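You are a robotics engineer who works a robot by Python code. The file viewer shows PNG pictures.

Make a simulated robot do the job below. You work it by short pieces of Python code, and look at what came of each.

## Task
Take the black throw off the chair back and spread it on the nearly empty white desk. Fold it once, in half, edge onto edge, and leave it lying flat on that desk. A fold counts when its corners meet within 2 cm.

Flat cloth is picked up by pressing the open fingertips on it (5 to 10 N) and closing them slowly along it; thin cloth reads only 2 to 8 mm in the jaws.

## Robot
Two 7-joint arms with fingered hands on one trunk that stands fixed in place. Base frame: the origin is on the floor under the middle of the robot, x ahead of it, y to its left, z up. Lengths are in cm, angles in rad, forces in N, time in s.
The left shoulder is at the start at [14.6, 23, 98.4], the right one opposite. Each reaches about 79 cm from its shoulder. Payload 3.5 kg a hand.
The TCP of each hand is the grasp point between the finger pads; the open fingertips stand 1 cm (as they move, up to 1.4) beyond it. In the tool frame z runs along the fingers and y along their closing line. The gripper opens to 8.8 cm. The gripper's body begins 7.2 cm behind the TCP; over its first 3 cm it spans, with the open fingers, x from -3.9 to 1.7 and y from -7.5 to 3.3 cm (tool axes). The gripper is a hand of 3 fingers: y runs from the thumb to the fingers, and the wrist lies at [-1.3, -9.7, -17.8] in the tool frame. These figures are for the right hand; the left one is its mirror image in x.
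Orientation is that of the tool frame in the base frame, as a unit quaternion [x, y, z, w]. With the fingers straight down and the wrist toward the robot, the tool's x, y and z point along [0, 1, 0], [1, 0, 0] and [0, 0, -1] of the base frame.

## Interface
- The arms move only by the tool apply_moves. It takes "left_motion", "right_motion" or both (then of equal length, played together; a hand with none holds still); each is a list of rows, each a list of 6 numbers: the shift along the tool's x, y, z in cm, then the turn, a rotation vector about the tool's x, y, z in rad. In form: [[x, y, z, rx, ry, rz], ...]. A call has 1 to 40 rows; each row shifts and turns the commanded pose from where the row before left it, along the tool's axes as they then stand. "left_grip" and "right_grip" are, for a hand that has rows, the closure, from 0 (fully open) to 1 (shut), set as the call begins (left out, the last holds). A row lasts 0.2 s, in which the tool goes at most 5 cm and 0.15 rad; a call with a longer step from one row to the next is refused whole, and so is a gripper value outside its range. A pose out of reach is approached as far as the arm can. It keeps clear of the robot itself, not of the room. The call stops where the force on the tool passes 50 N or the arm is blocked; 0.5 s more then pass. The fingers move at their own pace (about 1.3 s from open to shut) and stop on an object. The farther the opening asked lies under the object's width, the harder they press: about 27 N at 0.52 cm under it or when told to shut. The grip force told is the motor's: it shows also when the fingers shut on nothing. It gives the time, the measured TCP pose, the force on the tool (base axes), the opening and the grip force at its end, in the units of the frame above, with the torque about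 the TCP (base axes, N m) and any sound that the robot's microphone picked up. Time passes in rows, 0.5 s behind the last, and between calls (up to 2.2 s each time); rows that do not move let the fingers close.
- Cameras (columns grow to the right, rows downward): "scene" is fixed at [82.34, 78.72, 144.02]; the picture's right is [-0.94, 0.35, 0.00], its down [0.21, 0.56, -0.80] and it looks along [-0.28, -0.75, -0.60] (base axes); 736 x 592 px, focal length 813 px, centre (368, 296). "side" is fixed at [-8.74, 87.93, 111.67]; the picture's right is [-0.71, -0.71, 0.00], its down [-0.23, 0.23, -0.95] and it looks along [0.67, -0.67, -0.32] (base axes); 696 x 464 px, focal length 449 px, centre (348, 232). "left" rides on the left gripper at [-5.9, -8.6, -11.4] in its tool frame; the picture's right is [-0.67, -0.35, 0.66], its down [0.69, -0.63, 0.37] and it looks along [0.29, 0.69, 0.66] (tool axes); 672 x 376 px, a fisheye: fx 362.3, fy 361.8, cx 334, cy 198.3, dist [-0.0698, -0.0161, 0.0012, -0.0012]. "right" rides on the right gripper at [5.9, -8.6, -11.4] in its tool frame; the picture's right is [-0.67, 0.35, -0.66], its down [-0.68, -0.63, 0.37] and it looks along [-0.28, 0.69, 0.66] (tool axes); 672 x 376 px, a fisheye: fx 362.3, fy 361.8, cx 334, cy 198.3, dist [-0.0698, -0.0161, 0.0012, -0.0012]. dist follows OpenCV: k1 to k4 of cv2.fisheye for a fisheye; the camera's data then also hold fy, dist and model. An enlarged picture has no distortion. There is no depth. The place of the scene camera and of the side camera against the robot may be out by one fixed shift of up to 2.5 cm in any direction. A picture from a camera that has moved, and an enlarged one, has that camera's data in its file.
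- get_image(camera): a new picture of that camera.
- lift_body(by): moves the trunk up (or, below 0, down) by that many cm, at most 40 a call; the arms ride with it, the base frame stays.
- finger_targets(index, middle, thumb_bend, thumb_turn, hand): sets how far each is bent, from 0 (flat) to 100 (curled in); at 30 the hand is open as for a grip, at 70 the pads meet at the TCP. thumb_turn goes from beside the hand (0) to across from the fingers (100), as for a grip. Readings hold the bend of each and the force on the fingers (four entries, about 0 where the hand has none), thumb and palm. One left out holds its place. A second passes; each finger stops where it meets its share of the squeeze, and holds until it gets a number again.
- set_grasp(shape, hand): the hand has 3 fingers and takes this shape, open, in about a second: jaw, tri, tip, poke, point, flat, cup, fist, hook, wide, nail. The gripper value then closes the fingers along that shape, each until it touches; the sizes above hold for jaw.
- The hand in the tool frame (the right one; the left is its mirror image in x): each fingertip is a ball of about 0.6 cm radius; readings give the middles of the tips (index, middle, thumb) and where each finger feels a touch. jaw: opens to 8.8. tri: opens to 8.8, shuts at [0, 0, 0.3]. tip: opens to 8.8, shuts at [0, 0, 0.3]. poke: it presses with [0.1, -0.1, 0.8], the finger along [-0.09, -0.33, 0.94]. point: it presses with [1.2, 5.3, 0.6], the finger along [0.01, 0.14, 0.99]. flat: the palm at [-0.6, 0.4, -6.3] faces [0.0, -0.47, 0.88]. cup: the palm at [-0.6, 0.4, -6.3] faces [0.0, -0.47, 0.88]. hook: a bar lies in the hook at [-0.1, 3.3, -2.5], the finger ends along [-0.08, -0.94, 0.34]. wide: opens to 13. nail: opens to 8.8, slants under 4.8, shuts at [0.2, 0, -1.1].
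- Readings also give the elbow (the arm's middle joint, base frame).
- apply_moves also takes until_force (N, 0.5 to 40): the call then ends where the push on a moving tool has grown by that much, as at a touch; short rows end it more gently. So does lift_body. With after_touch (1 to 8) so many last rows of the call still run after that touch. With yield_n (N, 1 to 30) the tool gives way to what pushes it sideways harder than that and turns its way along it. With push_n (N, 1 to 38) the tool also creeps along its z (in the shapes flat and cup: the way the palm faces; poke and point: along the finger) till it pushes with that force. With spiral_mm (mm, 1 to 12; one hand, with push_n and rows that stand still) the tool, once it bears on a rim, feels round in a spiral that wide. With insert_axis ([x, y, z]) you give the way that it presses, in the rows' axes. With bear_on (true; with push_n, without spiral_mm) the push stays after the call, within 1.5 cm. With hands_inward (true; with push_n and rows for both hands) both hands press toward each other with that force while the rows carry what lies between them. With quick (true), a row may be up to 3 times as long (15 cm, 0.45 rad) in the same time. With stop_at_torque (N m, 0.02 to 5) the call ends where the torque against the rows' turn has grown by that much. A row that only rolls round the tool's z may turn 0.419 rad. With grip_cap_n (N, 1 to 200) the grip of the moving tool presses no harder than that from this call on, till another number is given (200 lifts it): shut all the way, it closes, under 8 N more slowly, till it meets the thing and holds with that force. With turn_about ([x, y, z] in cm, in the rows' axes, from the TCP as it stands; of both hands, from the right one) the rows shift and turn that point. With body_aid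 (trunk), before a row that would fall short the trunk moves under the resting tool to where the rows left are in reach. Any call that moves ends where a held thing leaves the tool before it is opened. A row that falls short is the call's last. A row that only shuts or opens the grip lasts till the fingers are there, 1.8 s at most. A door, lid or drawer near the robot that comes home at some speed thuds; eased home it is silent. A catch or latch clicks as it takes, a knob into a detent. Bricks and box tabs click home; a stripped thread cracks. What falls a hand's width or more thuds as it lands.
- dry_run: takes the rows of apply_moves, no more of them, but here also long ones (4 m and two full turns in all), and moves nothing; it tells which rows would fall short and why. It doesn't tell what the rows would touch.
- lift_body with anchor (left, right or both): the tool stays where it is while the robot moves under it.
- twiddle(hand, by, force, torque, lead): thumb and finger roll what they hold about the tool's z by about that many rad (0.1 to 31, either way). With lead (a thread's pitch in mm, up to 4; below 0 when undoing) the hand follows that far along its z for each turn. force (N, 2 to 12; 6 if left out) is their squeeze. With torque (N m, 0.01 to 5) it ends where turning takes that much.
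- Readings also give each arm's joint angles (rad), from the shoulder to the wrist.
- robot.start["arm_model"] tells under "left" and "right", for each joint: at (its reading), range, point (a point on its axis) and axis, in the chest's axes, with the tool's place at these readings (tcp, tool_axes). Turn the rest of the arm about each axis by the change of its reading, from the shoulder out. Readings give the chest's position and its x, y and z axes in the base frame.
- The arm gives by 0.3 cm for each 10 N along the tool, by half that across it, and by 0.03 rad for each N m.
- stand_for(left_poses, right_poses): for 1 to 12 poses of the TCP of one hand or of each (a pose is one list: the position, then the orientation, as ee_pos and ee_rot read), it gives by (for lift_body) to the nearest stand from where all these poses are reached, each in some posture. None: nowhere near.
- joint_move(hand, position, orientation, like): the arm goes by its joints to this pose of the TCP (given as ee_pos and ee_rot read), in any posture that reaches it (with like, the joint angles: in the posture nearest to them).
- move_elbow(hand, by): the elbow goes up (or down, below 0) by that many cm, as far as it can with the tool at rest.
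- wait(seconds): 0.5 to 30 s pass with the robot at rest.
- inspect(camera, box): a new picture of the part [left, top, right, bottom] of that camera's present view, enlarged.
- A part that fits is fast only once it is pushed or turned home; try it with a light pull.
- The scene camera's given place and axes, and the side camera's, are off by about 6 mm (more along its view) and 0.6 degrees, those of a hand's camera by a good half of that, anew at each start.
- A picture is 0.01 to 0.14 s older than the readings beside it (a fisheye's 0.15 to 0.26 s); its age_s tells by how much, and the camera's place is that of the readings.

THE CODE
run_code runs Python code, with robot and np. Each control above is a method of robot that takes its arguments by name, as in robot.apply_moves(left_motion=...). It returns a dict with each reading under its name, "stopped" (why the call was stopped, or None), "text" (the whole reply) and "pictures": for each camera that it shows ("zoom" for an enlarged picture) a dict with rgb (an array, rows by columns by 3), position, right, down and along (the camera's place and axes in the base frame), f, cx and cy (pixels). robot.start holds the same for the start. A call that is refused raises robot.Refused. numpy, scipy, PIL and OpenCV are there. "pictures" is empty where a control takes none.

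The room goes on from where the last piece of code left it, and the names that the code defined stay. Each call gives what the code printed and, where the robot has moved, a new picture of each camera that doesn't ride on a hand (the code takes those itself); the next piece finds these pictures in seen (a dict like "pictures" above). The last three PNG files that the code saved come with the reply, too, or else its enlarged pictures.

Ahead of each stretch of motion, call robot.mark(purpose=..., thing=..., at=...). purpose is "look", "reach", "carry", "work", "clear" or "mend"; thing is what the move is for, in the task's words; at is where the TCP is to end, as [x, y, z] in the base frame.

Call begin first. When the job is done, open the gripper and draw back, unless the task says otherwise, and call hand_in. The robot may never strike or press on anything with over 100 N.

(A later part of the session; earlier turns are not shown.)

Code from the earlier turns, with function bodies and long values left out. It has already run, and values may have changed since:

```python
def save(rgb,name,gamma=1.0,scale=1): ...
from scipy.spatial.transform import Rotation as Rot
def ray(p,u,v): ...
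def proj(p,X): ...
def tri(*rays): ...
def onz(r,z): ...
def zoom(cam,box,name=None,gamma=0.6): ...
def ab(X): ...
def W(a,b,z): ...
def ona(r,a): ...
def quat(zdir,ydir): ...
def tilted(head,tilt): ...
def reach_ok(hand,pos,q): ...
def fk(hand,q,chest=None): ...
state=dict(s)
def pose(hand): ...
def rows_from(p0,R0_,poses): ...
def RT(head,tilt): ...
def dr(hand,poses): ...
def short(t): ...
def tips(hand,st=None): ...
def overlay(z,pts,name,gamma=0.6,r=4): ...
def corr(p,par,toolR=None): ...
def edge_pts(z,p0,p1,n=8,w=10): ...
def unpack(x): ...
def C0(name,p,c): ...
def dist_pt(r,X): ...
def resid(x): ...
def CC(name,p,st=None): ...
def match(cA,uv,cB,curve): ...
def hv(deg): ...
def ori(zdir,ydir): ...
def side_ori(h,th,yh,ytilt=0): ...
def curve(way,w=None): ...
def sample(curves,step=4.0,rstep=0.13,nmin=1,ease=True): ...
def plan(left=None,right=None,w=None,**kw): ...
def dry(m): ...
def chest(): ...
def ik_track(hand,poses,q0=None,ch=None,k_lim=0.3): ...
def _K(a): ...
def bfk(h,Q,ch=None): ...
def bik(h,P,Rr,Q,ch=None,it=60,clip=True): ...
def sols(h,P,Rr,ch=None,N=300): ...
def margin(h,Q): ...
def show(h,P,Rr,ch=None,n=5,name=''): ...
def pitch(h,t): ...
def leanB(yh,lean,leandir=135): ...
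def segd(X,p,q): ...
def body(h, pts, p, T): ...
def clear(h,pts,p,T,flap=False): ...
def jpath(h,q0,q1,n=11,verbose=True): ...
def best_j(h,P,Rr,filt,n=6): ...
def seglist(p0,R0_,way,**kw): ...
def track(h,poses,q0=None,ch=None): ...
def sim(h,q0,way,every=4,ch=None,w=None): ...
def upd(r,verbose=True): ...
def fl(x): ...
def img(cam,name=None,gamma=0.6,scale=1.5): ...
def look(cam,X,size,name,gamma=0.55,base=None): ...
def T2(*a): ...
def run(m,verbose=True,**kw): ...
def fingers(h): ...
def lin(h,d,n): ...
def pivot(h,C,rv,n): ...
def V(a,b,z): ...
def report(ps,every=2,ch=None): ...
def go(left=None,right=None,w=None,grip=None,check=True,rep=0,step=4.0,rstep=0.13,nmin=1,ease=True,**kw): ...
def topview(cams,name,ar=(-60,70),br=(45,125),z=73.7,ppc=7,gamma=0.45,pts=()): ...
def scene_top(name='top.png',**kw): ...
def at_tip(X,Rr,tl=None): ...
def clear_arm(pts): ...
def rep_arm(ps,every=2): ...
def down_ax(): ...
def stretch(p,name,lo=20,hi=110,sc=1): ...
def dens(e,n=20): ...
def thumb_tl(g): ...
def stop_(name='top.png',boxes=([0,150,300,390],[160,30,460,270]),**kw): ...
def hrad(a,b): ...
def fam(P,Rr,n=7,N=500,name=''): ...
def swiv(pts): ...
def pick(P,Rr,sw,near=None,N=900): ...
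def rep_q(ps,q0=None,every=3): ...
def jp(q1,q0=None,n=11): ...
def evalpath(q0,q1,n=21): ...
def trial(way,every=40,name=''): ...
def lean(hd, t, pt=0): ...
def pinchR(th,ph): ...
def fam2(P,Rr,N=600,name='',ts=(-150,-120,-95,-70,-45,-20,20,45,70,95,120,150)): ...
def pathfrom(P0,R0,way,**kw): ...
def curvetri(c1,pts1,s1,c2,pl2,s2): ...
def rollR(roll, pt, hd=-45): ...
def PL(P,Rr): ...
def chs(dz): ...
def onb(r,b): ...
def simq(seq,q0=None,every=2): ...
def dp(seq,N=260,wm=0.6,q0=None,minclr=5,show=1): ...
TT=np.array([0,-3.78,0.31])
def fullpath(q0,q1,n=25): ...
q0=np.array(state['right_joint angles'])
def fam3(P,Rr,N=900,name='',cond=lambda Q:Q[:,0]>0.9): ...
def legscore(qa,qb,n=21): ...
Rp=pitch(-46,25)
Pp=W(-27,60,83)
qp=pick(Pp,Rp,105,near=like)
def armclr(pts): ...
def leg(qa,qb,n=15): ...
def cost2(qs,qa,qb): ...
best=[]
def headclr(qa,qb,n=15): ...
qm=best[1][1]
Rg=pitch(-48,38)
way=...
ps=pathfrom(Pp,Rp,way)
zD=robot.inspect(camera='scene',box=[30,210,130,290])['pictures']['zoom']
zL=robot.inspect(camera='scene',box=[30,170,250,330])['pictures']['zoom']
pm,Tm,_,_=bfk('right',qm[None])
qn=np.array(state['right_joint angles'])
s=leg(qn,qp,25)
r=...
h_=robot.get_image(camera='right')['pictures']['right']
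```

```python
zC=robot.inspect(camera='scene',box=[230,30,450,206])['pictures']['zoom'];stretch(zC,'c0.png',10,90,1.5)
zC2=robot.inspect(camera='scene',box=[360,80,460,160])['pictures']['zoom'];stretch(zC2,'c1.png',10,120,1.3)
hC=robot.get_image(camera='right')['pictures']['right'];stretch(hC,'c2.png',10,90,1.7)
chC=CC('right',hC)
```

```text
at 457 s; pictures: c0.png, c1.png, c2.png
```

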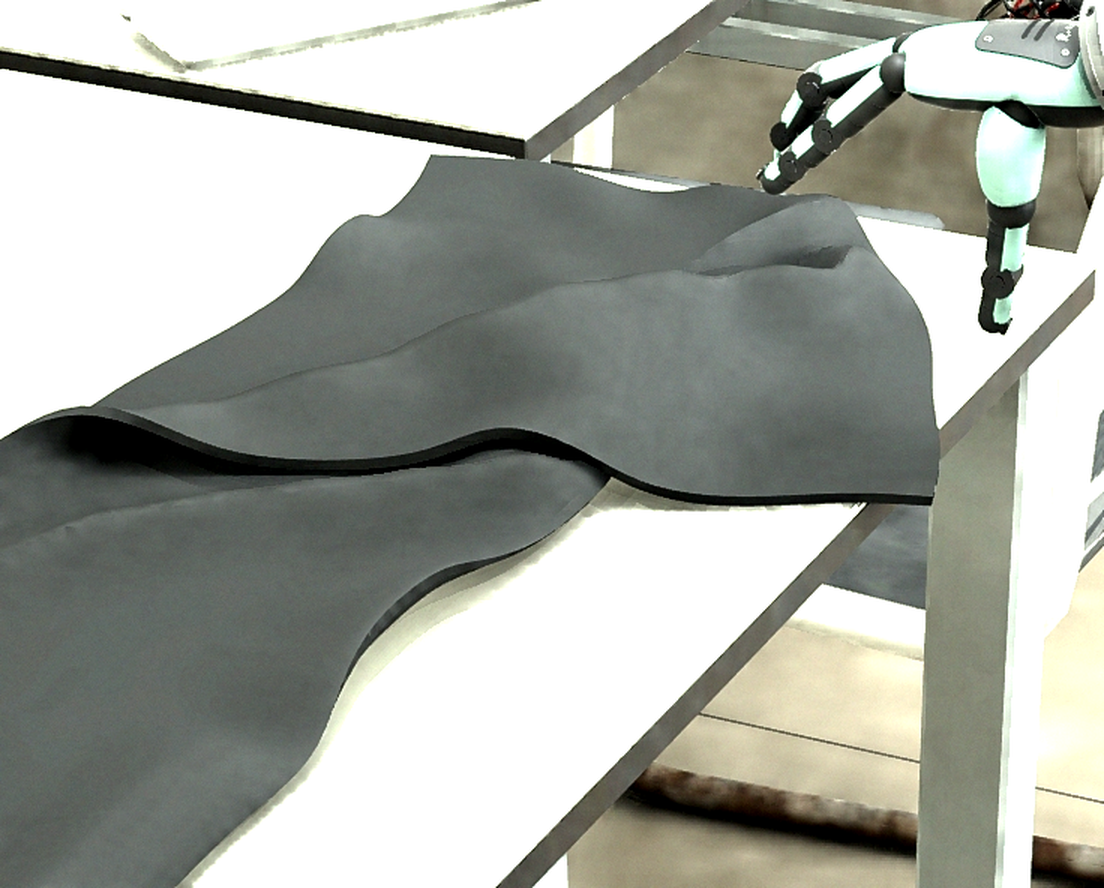

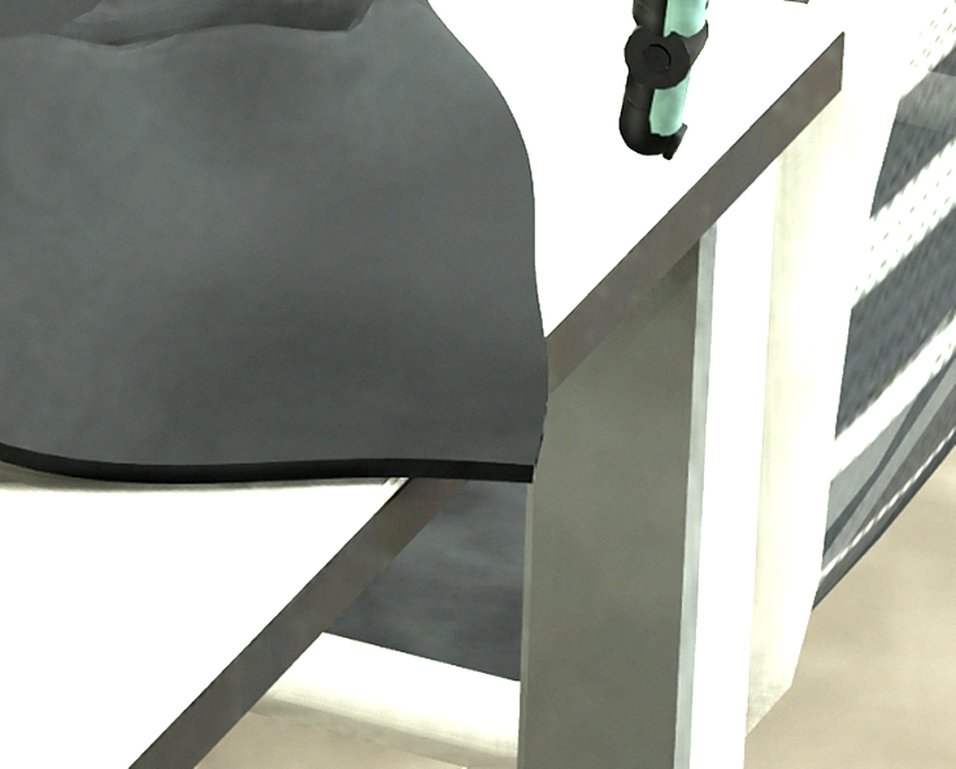

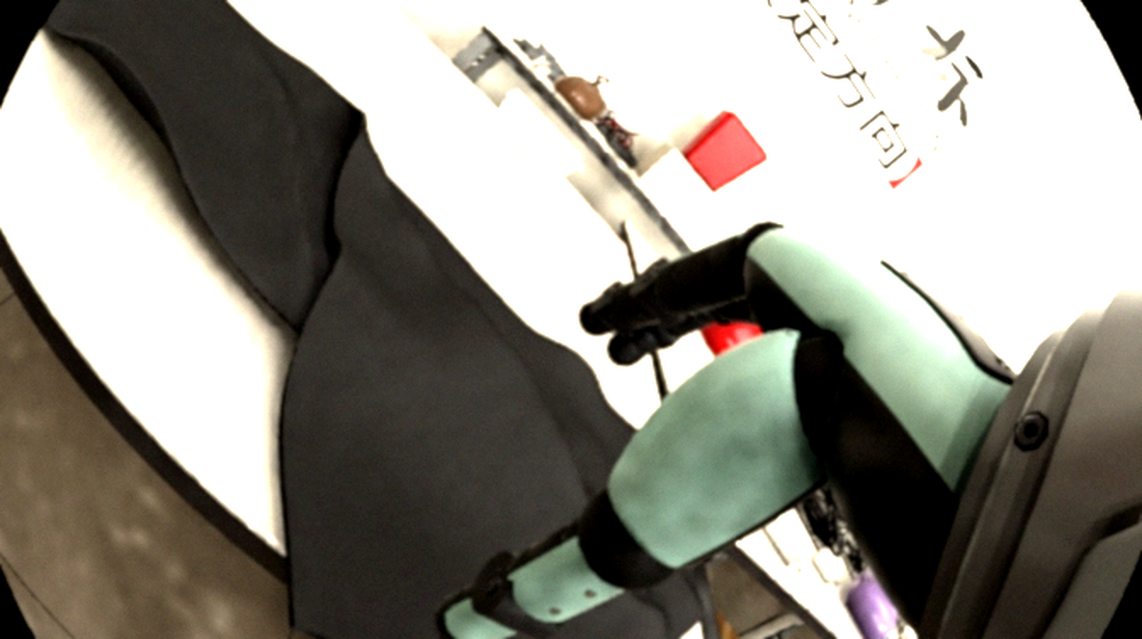

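```python
c2=CC('scene',zC2);c1=CC('scene',zC)
print('C',T2(ray(c2,532/1.3,465/1.3),ray(chC,294/1.7,626/1.7)))
print('rim x long edge',T2(ray(c2,410/1.3,478/1.3),ray(chC,287/1.7,557/1.7)), onz(ray(c2,410/1.3,478/1.3),73.35), onz(ray(chC,287/1.7,557/1.7),73.35))
print('rim x short edge',onz(ray(c2,545/1.3,338/1.3),73.6))
for px in [(532,465),(535,200),(500,95),(430,5),(200,465),(20,452)]: print(px,onz(ray(c2,px[0]/1.3,px[1]/1.3),73.8))
print('B',onz(ray(c1,431/1.5,155/1.5),73.8))
print('thumb tip seen',T2(ray(c2,642/1.3,128/1.3),ray(chC,458/1.7,622/1.7)),[ab(t) for t in tips('right')])
print(proj(c2,tips('right')[2])*np.array(1.3))
# rim from hand cam
for px in [(0,230),(60,345),(130,425),(200,490),(270,545)]: print(onz(ray(chC,px[0]/1.7,px[1]/1.7),73.35))
```

```text
C (array([-25.6,  57.3,  73.7]), [0.01, 0.01])
rim x long edge (array([-24.5,  59.6,  73.5]), [0.03, 0.03]) [ 24.763 -59.707  73.35 ] [ 24.927 -59.637  73.35 ]
rim x short edge [ 19.671 -64.541  73.6  ]
(532, 465) [ 22.538 -58.507  73.8  ]
(535, 200) [ 17.233 -70.85   73.8  ]
(500, 95) [ 15.697 -76.499  73.8  ]
(430, 5) [ 15.18  -81.921  73.8  ]
(200, 465) [ 28.963 -60.941  73.8  ]
(20, 452) [ 32.237 -62.844  73.8  ]
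B [  30.1   -100.419   73.8  ]
thumb tip seen (array([-26.7,  55.5,  80.9]), [0.12, 0.12]) [array([-26.6,  64.6,  84.8]), array([-27.9,  64.6,  84.7]), array([-26.9,  55.4,  80.6])]
[653.045 142.755]
[ 36.169 -48.099  73.35 ]
[ 31.906 -51.757  73.35 ]
[ 29.374 -54.545  73.35 ]
[ 27.29  -56.899  73.35 ]
[ 25.378 -59.103  73.35 ]
at 457 s; pictures: none, as the robot has not moved
```

```python
for hd,pt in [(-50,50),(-48,50),(-52,55),(-46,48)]:
    Rg=pitch(hd,pt)
    way=[at_tip(W(-26.4,55.3,74.5),pitch(hd+2,pt-10),TT),at_tip(W(-26.4,56.3,71.3),Rg,TT),at_tip(W(-26.5,58.4,71.4),Rg,TT),at_tip(W(-26.5,58.55,74.3),Rg,TT),at_tip(W(-26.8,59.5,74.5),Rg,TT)]
    m,ps=plan(right=way,step=1.5);print(hd,pt,robot.dry_run(**m)['text'].split('\n')[0]);_=rep_q(ps,every=3)
```

```text
-50 50 every row is in reach
2 [-26.8  59.   80.9] el [-34.  16.  81.] sw110 [-0.73  0.36  1.58  2.44  1.44 -1.01  0.72] e0.0 desk 20.2 chair 39.9
5 [-26.6  58.2  78.6] el [-30.  14.  75.] sw117 [-0.58  0.21  1.52  2.5   1.3  -0.95  0.61] e0.0 desk 19.1 chair 39.3
8 [-26.5  58.   76.2] el [-26.  13.  70.] sw124 [-0.42  0.06  1.46  2.51  1.18 -0.83  0.43] e0.2 desk 17.8 chair 38.0
11 [-26.6  58.4  74.4] el [-22.  13.  66.] sw129 [-0.3  -0.05  1.41  2.5   1.08 -0.66  0.23] e0.0 desk 16.8 chair 36.8
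14 [-26.7  60.6  75.5] el [-24.  16.  65.] sw133 [-0.25  0.04  1.43  2.47  1.04 -0.74  0.31] e0.0 desk 14.9 chair 37.1
17 [-27.   61.7  77.6] el [-26.  18.  66.] sw134 [-0.25  0.13  1.47  2.46  1.04 -0.81  0.4 ] e0.0 desk 14.6 chair 37.6
-48 50 every row is in reach
2 [-26.7  59.   80.9] el [-34.  16.  81.] sw110 [-0.73  0.36  1.58  2.43  1.46 -1.01  0.7 ] e0.0 desk 20.2 chair 39.9
5 [-26.5  58.2  78.6] el [-30.  14.  75.] sw117 [-0.58  0.21  1.52  2.49  1.34 -0.93  0.56] e0.0 desk 19.0 chair 39.3
8 [-26.5  58.   76.2] el [-26.  13.  70.] sw124 [-0.43  0.06  1.46  2.5   1.25 -0.8   0.35] e0.0 desk 17.8 chair 38.1
11 [-26.5  58.4  74.4] el [-23.  13.  66.] sw129 [-0.31 -0.05  1.41  2.48  1.17 -0.64  0.14] e0.0 desk 16.8 chair 36.9
14 [-26.6  60.7  75.5] el [-24.  16.  66.] sw132 [-0.26  0.05  1.44  2.45  1.12 -0.72  0.24] e0.0 desk 14.9 chair 37.2
17 [-26.9  61.7  77.6] el [-26.  18.  66.] sw133 [-0.26  0.13  1.48  2.44  1.11 -0.78  0.34] e0.0 desk 14.6 chair 37.7
-52 55 every row is in reach
2 [-26.8  59.1  81.6] el [-34.  16.  82.] sw110 [-0.75  0.37  1.6   2.43  1.46 -1.02  0.74] e0.0 desk 20.7 chair 39.9
5 [-26.7  58.2  80. ] el [-31.  14.  76.] sw116 [-0.61  0.24  1.55  2.5   1.32 -0.97  0.67] e0.0 desk 19.8 chair 39.5
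8 [-26.6  57.8  78. ] el [-27.  13.  71.] sw123 [-0.46  0.09  1.5   2.51  1.18 -0.87  0.52] e1.2 desk 18.6 chair 38.3
11 [-26.6  57.8  75.7] el [-23.  13.  66.] sw129 [-0.32 -0.05  1.44  2.51  1.07 -0.69  0.3 ] e0.8 desk 17.5 chair 36.9
14 [-26.7  59.1  74.6] el [-20.  14.  64.] sw134 [-0.22 -0.09  1.4   2.49  0.99 -0.57  0.16] e0.0 desk 16.1 chair 36.1
17 [-26.7  60.4  77. ] el [-22.  16.  64.] sw136 [-0.19  0.01  1.47  2.5   0.98 -0.69  0.29] e0.0 desk 15.3 chair 36.6
19 [-27.   61.4  77.8] el [-23.  18.  64.] sw138 [-0.17  0.07  1.48  2.48  0.97 -0.73  0.33] e0.0 desk 14.6 chair 36.8
-46 48 every row is in reach
2 [-26.6  58.9  80.5] el [-33.  16.  80.] sw111 [-0.72  0.35  1.57  2.43  1.47 -1.    0.67] e0.0 desk 20.0 chair 39.8
5 [-26.4  58.2  77.8] el [-30.  14.  74.] sw118 [-0.57  0.19  1.5   2.47  1.38 -0.9   0.48] e0.0 desk 18.6 chair 39.1
8 [-26.4  58.2  75.3] el [-26.  13.  70.] sw124 [-0.42  0.05  1.44  2.48  1.29 -0.77  0.26] e0.0 desk 17.3 chair 37.9
11 [-26.5  59.5  74.3] el [-24.  14.  67.] sw129 [-0.31  0.01  1.42  2.44  1.22 -0.69  0.14] e0.0 desk 15.8 chair 37.2
14 [-26.5  60.8  76.8] el [-26.  16.  67.] sw130 [-0.31  0.11  1.47  2.44  1.19 -0.77  0.28] e0.0 desk 15.2 chair 37.7
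16 [-26.8  61.8  77.5] el [-27.  18.  67.] sw131 [-0.3   0.16  1.48  2.42  1.18 -0.8   0.32] e0.0 desk 14.6 chair 38.0
at 457 s; pictures: scene, side
```

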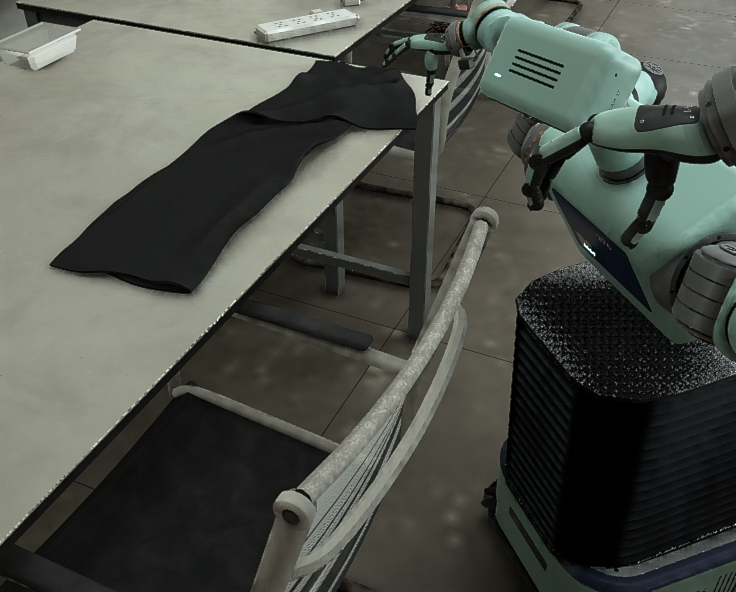

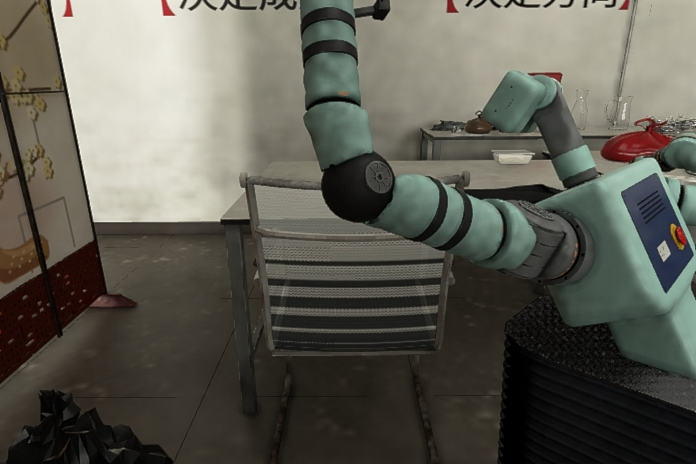

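```python
Rg=pitch(-47,48)
way=[at_tip(W(-26.4,55.4,74.5),pitch(-45,38),TT),at_tip(W(-26.4,56.3,71.4),Rg,TT),at_tip(W(-26.5,58.3,71.4),Rg,TT),at_tip(W(-26.5,58.5,73.9),Rg,TT)]
robot.mark(purpose='reach',thing='black throw, last corner',at=list(map(float,way[-1][0])))
r=go(right=way,w=[2.0,1.6,1.6,2.0],grip=0.3,step=2.0)
print([ab(t) for t in tips('right')])
z=robot.inspect(camera='scene',box=[360,80,460,160])['pictures']['zoom'];stretch(z,'c1.png',10,120,1.3)
h_=robot.get_image(camera='right')['pictures']['right'];stretch(h_,'c2.png',10,120,1.7)
```

```text
stopped: None t 459.4
left [ 58.7  10.7 111.8] F [0.6, -0.4, 0.8] w 6.29 gf 0.0 q [ 2.43  1.72 -0.68  1.44  2.85 -2.19  0.75] elb [ 54.8 -14.7  99.9]
right [-26.5  60.8  77. ] F [0.1, -0.6, 0.0] w 6.08 gf 0.1 q [-0.31  0.11  1.48  2.45  1.18 -0.79  0.33] elb [-25.9  16.3  67. ]
["right joints allow a turn about the tool's z of: [0.175, -4.363]"]
[array([-26.1,  63.6,  79.6]), array([-27.5,  63.4,  79.6]), array([-26.4,  58.5,  74.1])]
at 459 s; pictures: scene, side, c1.png, c2.png
```

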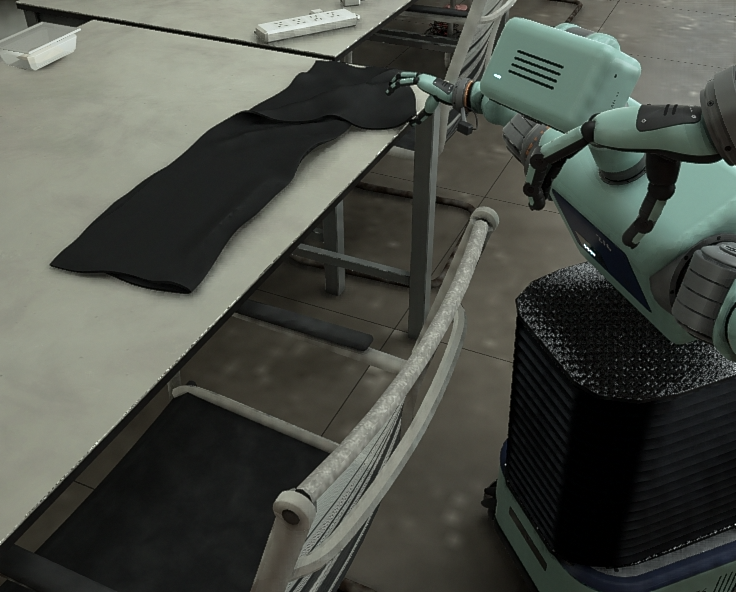

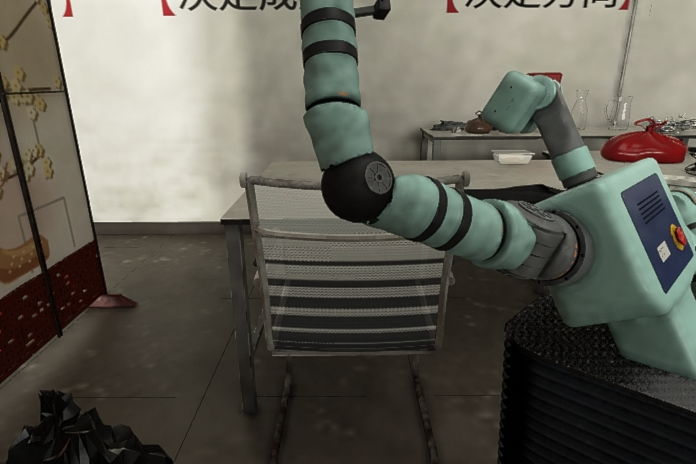

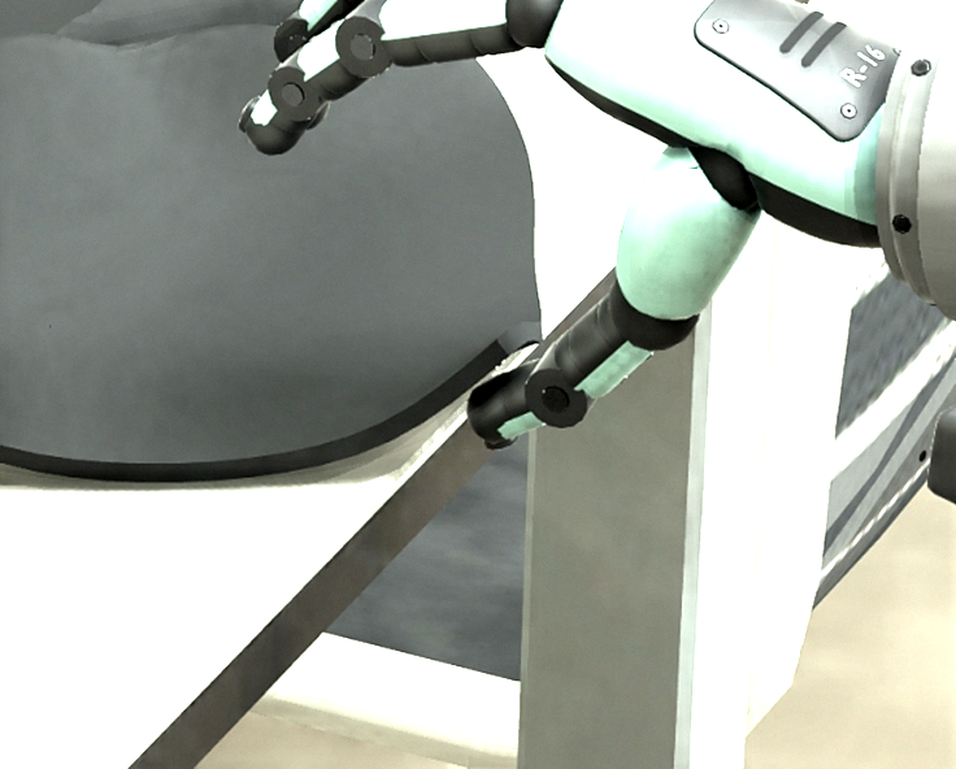

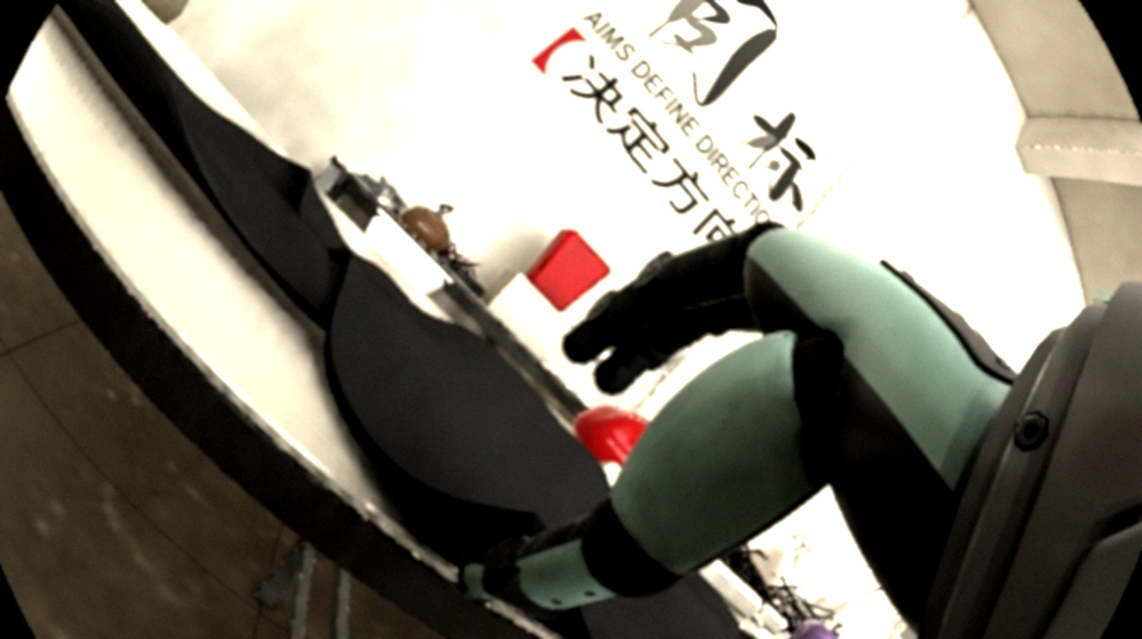

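```python
cz=CC('scene',z);ch_=CC('right',h_)
print(T2(ray(cz,502/1.3,346/1.3),ray(ch_,537/1.7,516/1.7)))
print(np.array(proj(cz,tips('right')[2]))*1.3, np.array(proj(ch_,tips('right')[2]))*1.7)
print(state['right_bend'],state['right_finger forces'])
```

```text
(array([-26.1,  58.2,  76. ]), [0.0, 0.0])
[495.027 423.27 ] [485.865 574.607]
[42.0, 42.0, 43.0, 99.0] [0.0, 0.0, 0.0, 0.0, 0.0, 0.1]
at 459 s; pictures: none, as the robot has not moved
```

```python
Pt,_=at_tip(W(-26.55,59.15,74.5),Rg,np.array([0,-0.9,0.3]))
print(ab(Pt))
robot.mark(purpose='reach',thing='black throw, last corner',at=list(map(float,Pt)))
d=Pt-pose('right')[0]
rows=lin('right',d*0.75,2)+lin('right',d*0.25,1)+[[0]*6]*2
r=run({'right_motion':rows},right_grip=1.0);fingers('right')
z=robot.inspect(camera='scene',box=[360,80,460,160])['pictures']['zoom'];stretch(z,'c1.png',10,120,1.3)
h_=robot.get_image(camera='right')['pictures']['right'];stretch(h_,'c2.png',10,100,1.7)
```

```text
[-26.6  59.5  75.4]
stopped: None t 460.8
left [ 58.7  10.7 111.8] F [0.7, -0.4, 0.0] w 6.29 gf 0.0 q [ 2.43  1.72 -0.68  1.44  2.85 -2.19  0.75] elb [ 54.8 -14.7  99.9]
right [-26.6  59.6  75.2] F [1.0, 0.5, 0.5] w 2.8 gf 0.1 q [-0.32  0.03  1.45  2.46  1.2  -0.72  0.22] elb [-24.3  14.4  66.9]
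["right joints allow a turn about the tool's z of: [0.175, -4.189]"]
right tips [array([-26.1,  61. ,  76.3]), array([-27.5,  60.9,  76.3]), array([-26.5,  58.3,  73.4])] ff [0.1, 0.0, 0.0, 0.0, 0.0, 0.0] bend [59.0, 59.0, 56.0, 100.0]
at 462 s; pictures: scene, side, c1.png, c2.png
```

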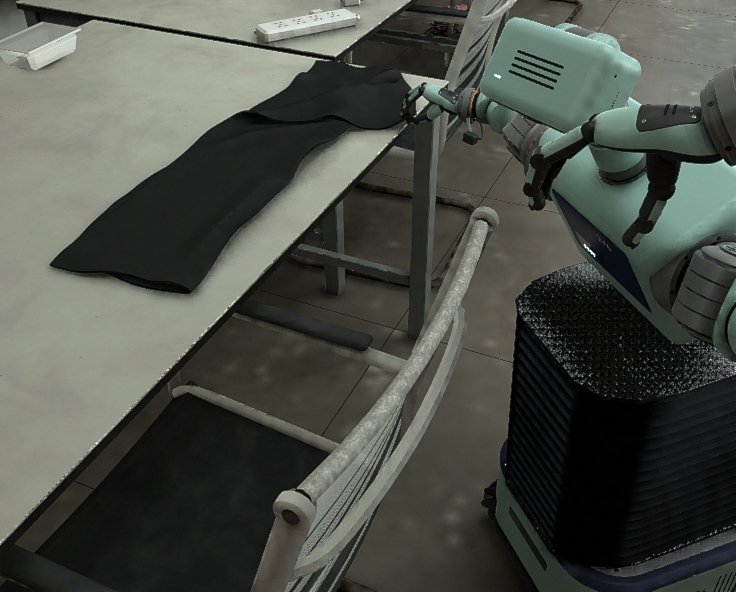

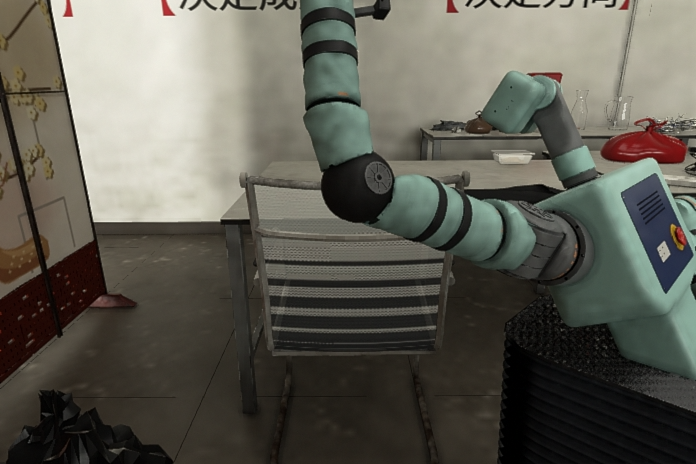

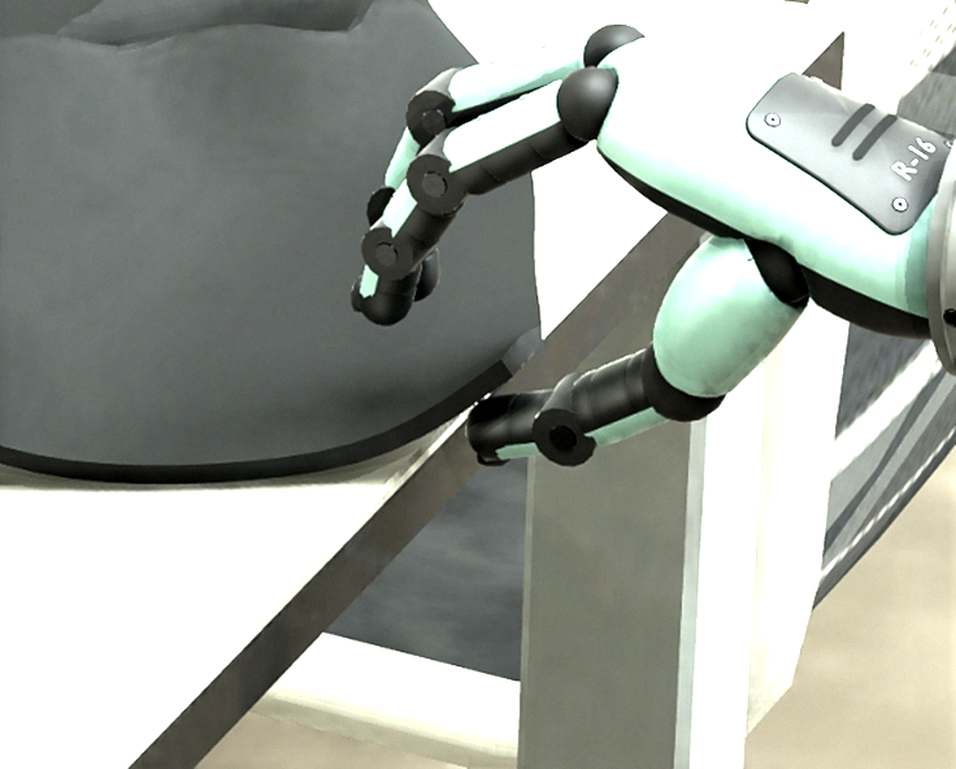

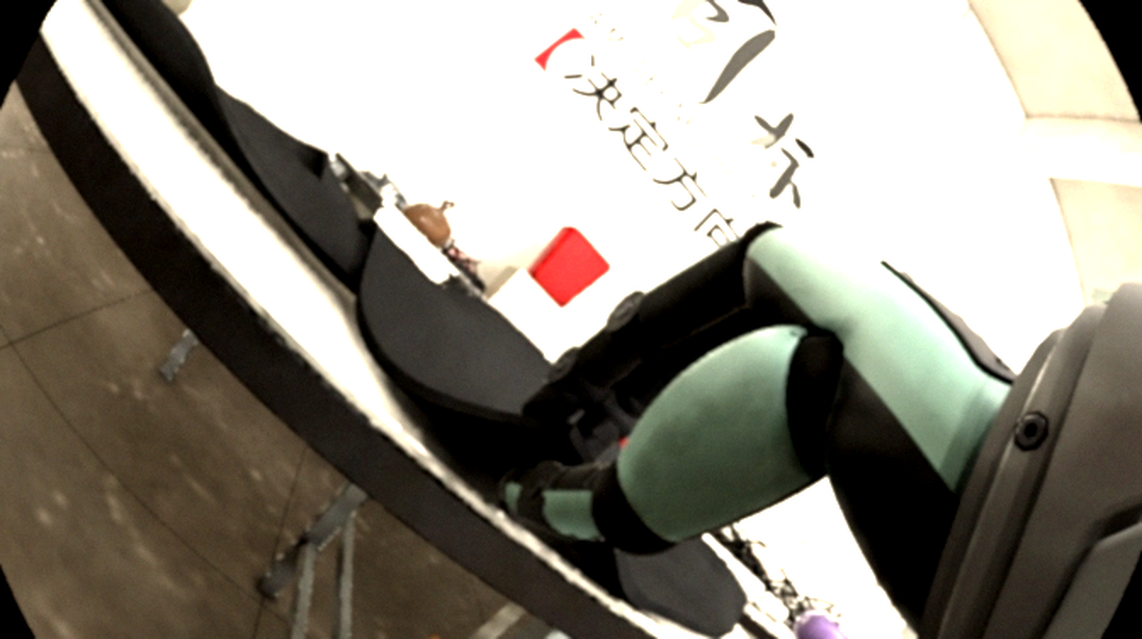

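```python
r=robot.get_image(camera='right');upd(r) if 'right_ee_pos' in r else print(r.keys())
fingers('right');stretch(r['pictures']['right'],'c2.png',10,100,1.7)
z=robot.inspect(camera='scene',box=[360,80,460,160])['pictures']['zoom'];stretch(z,'c1.png',10,120,1.3)
```

```text
dict_keys(['stopped', 'text', 'taken', 'pictures'])
right tips [array([-26.1,  61. ,  76.3]), array([-27.5,  60.9,  76.3]), array([-26.5,  58.3,  73.4])] ff [0.1, 0.0, 0.0, 0.0, 0.0, 0.0] bend [59.0, 59.0, 56.0, 100.0]
at 462 s; pictures: c2.png, c1.png
```

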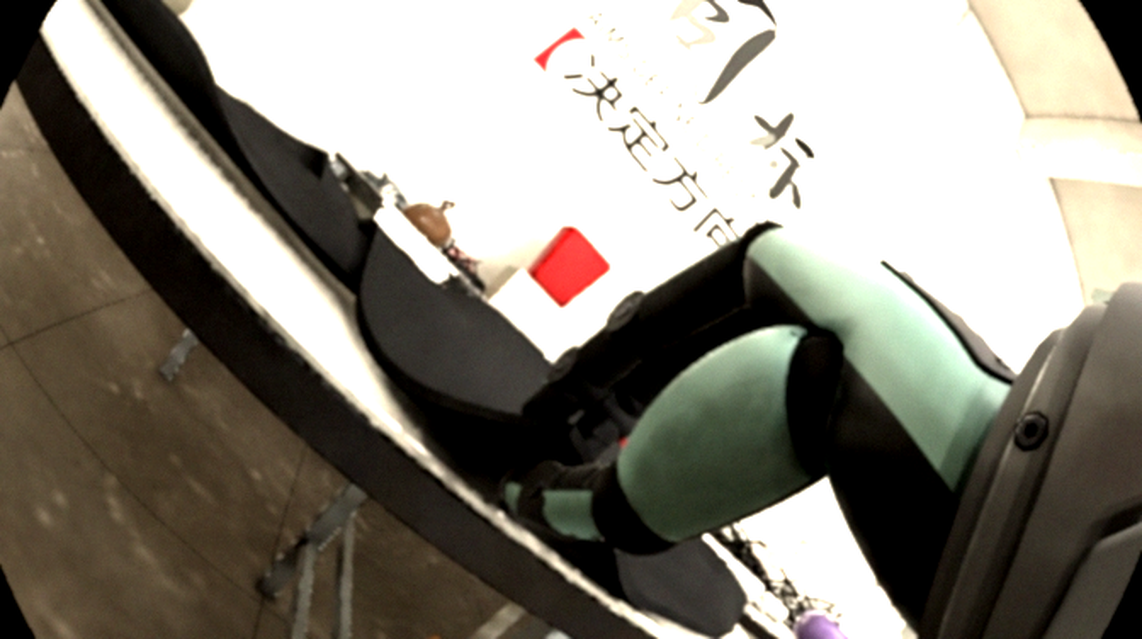

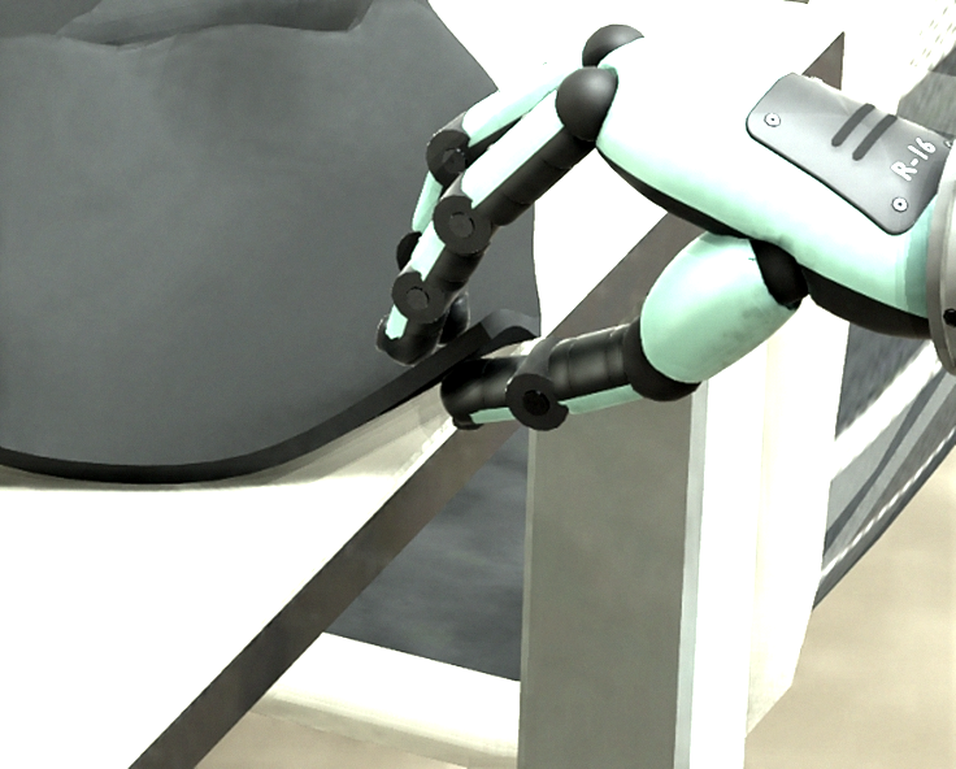

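```python
r=robot.wait(seconds=0.5);upd(r);fingers('right');print(state.get('right_touch'))
z=robot.inspect(camera='scene',box=[360,80,460,160])['pictures']['zoom'];stretch(z,'c1.png',10,120,1.3)
way=[(W(-27.3,61.5,80.5),pitch(-49,45)),(W(-32.5,68.5,87.5),pitch(-60,38)),(W(-41,79,86.5),pitch(-76,34)),(W(-46.5,86.5,80),pitch(-87,33))]
m,ps=plan(right=way,step=2.5);print(robot.dry_run(**m)['text'].split('\n')[0]);_=rep_q(ps,every=2)
```

```text
stopped: None t 462.2
left [ 58.7  10.7 111.8] F [0.2, 0.9, 0.0] w 6.29 gf 0.0 q [ 2.43  1.72 -0.68  1.44  2.85 -2.19  0.75] elb [ 54.8 -14.7  99.9]
right [-26.6  59.6  75.2] F [-0.3, -0.4, 0.3] w 0.01 gf 26.7 q [-0.32  0.03  1.45  2.46  1.2  -0.72  0.22] elb [-24.3  14.4  66.9]
right tips [array([-26.1,  59.9,  75.2]), array([-27.5,  60. ,  75. ]), array([-26.7,  59.2,  74.1])] ff [0.0, 0.1, 0.1, 0.1, 0.1, 0.0] bend [70.0, 70.0, 70.0, 100.0]
[[0.7, 2.67, 1.17], None, None]
every row is in reach
1 [-26.8  60.4  77.9] el [-27.  16.  68.] sw130 [-0.33  0.14  1.5   2.47  1.17 -0.85  0.41] e0.0 desk 16.2 chair 38.0
3 [-27.4  61.7  80.8] el [-30.  19.  70.] sw129 [-0.37  0.27  1.56  2.45  1.17 -0.97  0.59] e0.0 desk 16.7 chair 38.8
5 [-28.8  63.7  84. ] el [-33.  22.  74.] sw127 [-0.43  0.45  1.62  2.38  1.17 -1.12  0.8 ] e0.0 desk 17.6 chair 39.6
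7 [-31.   66.6  86.8] el [-35.  26.  78.] sw124 [-0.5   0.62  1.65  2.24  1.18 -1.23  0.92] e0.0 desk 18.4 chair 40.3
9 [-33.5  69.7  87.5] el [-36.  29.  80.] sw122 [-0.52  0.75  1.63  2.1   1.14 -1.28  0.99] e0.0 desk 17.5 chair 40.5
11 [-36.4  73.3  87.3] el [-35.  32.  80.] sw121 [-0.5   0.86  1.59  1.93  1.06 -1.3   1.03] e0.0 desk 15.6 chair 40.4
13 [-39.3  76.9  86.8] el [-35.  36.  82.] sw120 [-0.47  0.97  1.54  1.73  0.98 -1.29  1.05] e0.0 desk 13.8 chair 40.3
15 [-41.8  80.   86.2] el [-34.  38.  83.] sw119 [-0.44  1.08  1.48  1.54  0.9  -1.27  1.07] e0.0 desk 12.4 chair 40.1
17 [-43.7  82.6  84.5] el [-33.  41.  83.] sw118 [-0.39  1.15  1.4   1.38  0.82 -1.2   1.09] e0.0 desk 10.6 chair 39.8
19 [-45.3  84.8  82.2] el [-32.  43.  83.] sw116 [-0.33  1.22  1.3   1.22  0.73 -1.12  1.12] e0.0 desk 8.8 chair 39.5
21 [-46.5  86.5  80. ] el [-31.  45.  83.] sw114 [-0.27  1.28  1.2   1.07  0.67 -1.05  1.15] e0.0 desk 7.5 chair 39.2
at 462 s; pictures: scene, side, c1.png
```

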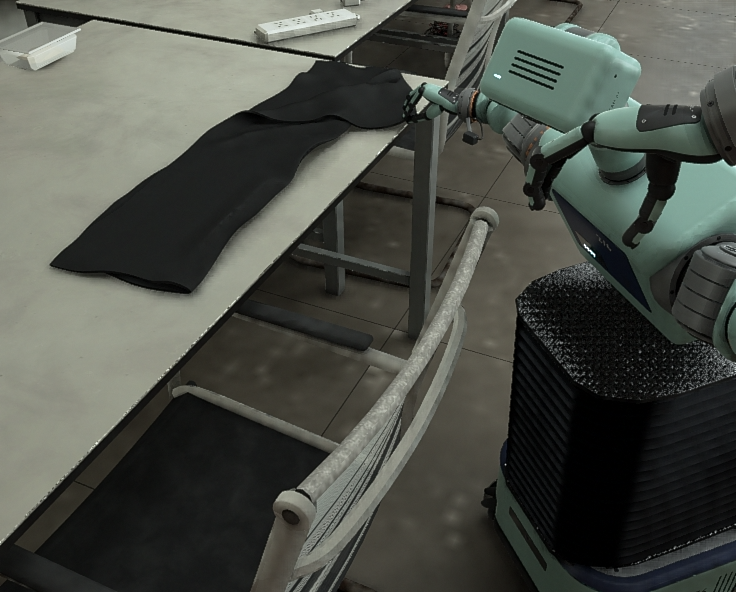

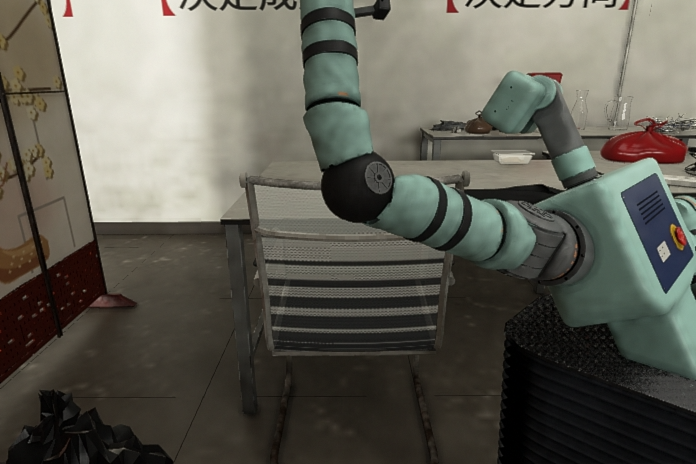

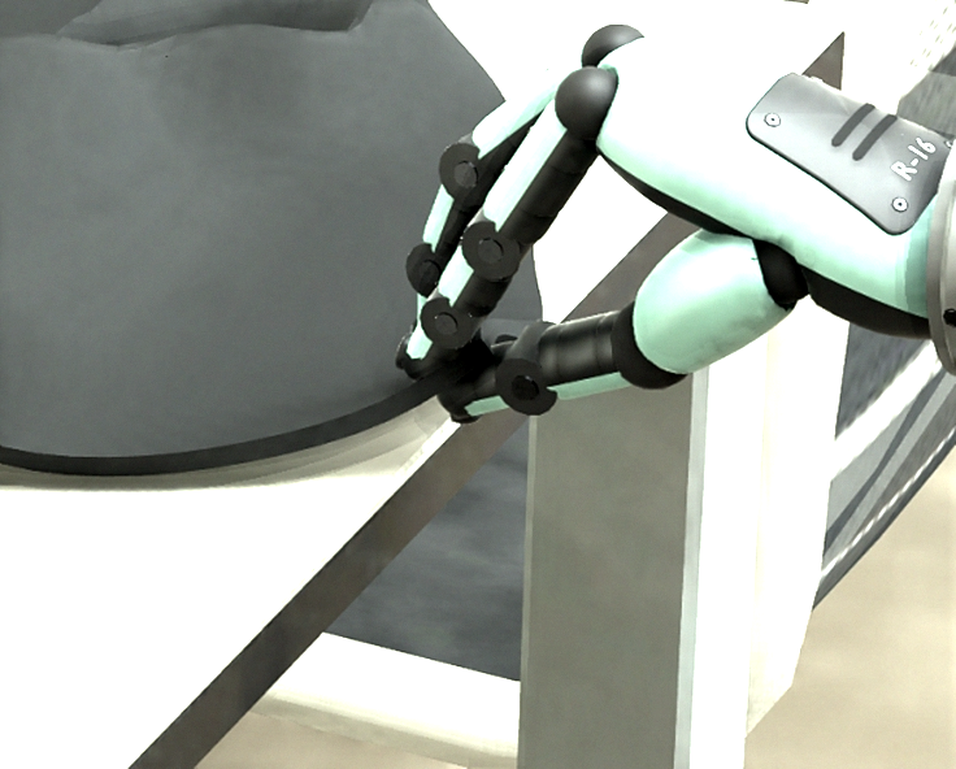

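```python
robot.mark(purpose='work',thing='black throw, last corner',at=list(map(float,W(-47.8,90,75.6))))
r=go(right=way[:2],step=2.0);fingers('right')
z=robot.inspect(camera='scene',box=[260,20,470,188])['pictures']['zoom'];stretch(z,'c1.png',10,100,1.4)
h_=robot.get_image(camera='right')['pictures']['right'];stretch(h_,'c2.png',10,100,1.7)
```

```text
stopped: None t 464.9
left [ 58.6  10.7 111.8] F [-0.4, -1.0, -0.7] w 6.29 gf 0.0 q [ 2.43  1.72 -0.68  1.45  2.85 -2.19  0.74] elb [ 54.8 -14.9 100. ]
right [-32.4  68.5  87.5] F [-0.9, 0.4, 0.5] w 0.01 gf 27.4 q [-0.55  0.69  1.66  2.15  1.18 -1.25  0.96] elb [-35.4  27.1  79.4]
["right joints allow a turn about the tool's z of: [1.222, -4.887]"]
right tips [array([-32. ,  68.8,  87.2]), array([-33.5,  68.9,  87.2]), array([-32.4,  68.1,  86.6])] ff [0.0, 0.1, 0.0, 0.0, 0.1, 0.0] bend [71.0, 70.0, 70.0, 100.0]
at 465 s; pictures: scene, side, c1.png, c2.png
```

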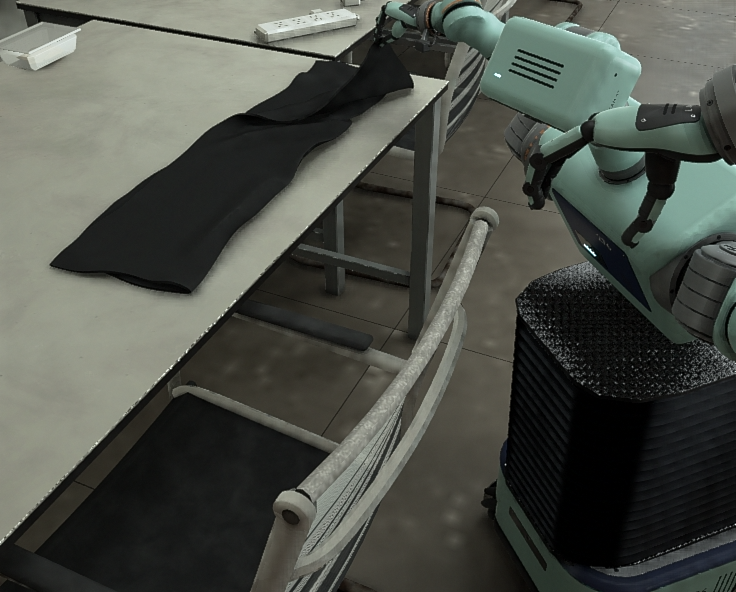

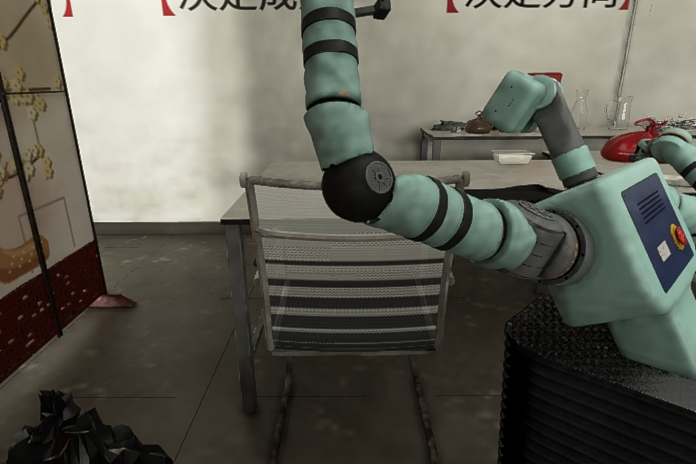

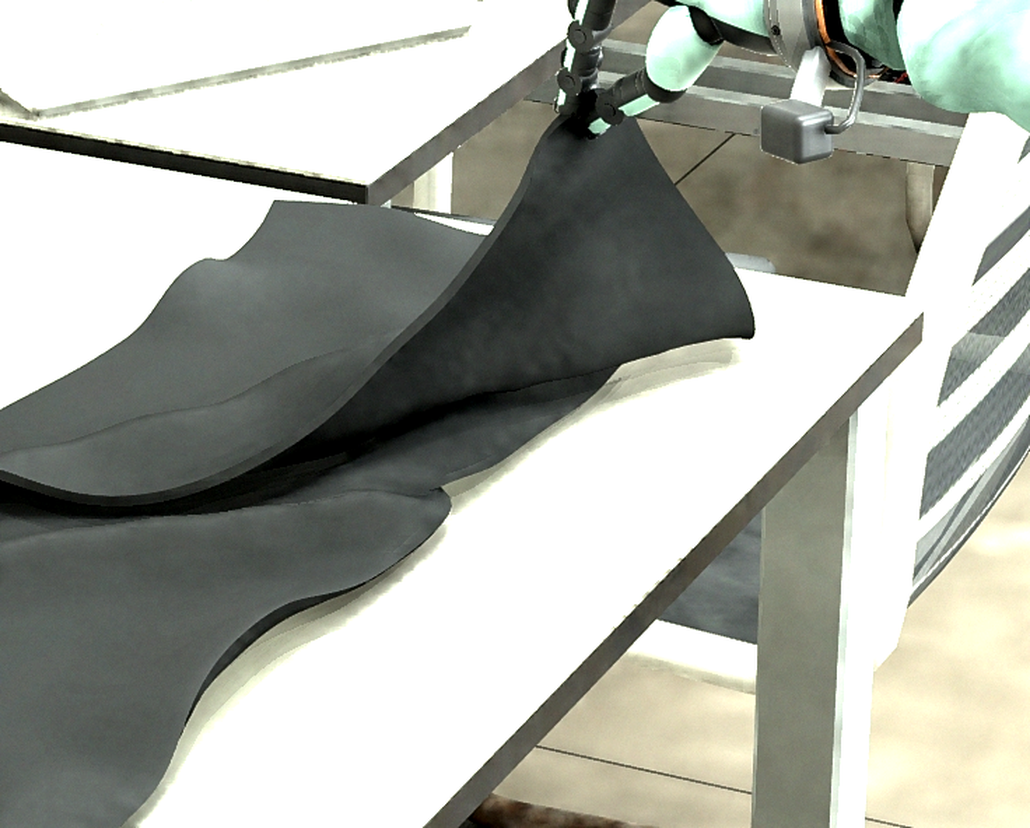

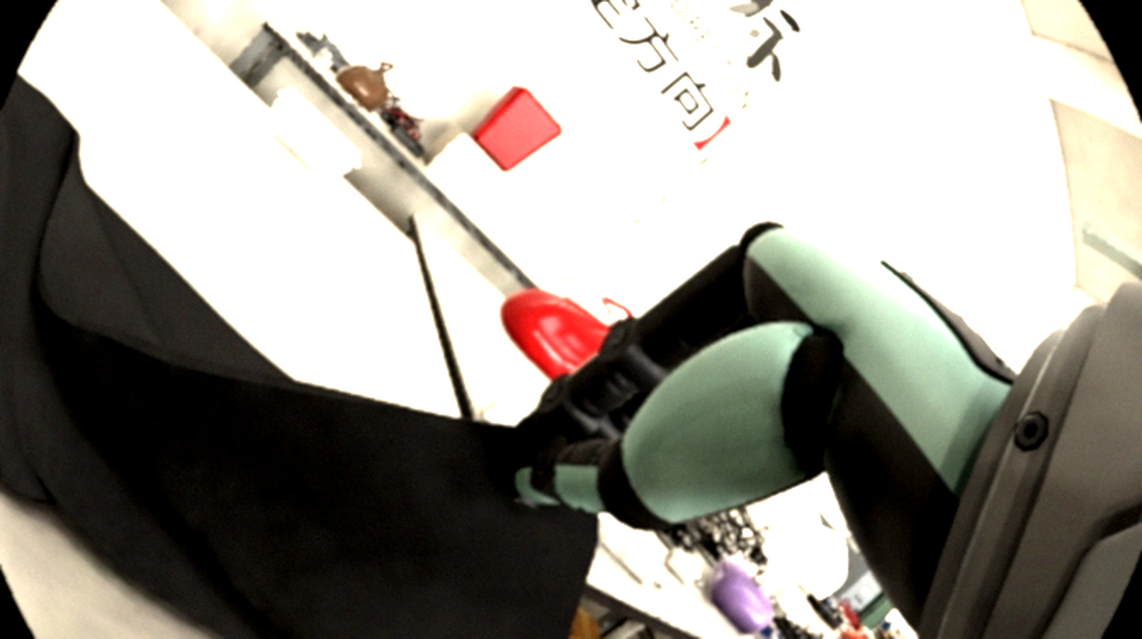

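```python
z=robot.inspect(camera='scene',box=[350,15,420,71])['pictures']['zoom'];stretch(z,'c1.png',5,80,1.3)
hz=robot.inspect(camera='right',box=[270,210,400,340])['pictures']['zoom'];stretch(hz,'c2.png',0,50,1.5)
print(hz['rgb'].shape)
```

```text
(672, 672, 3)
at 465 s; pictures: c1.png, c2.png
```

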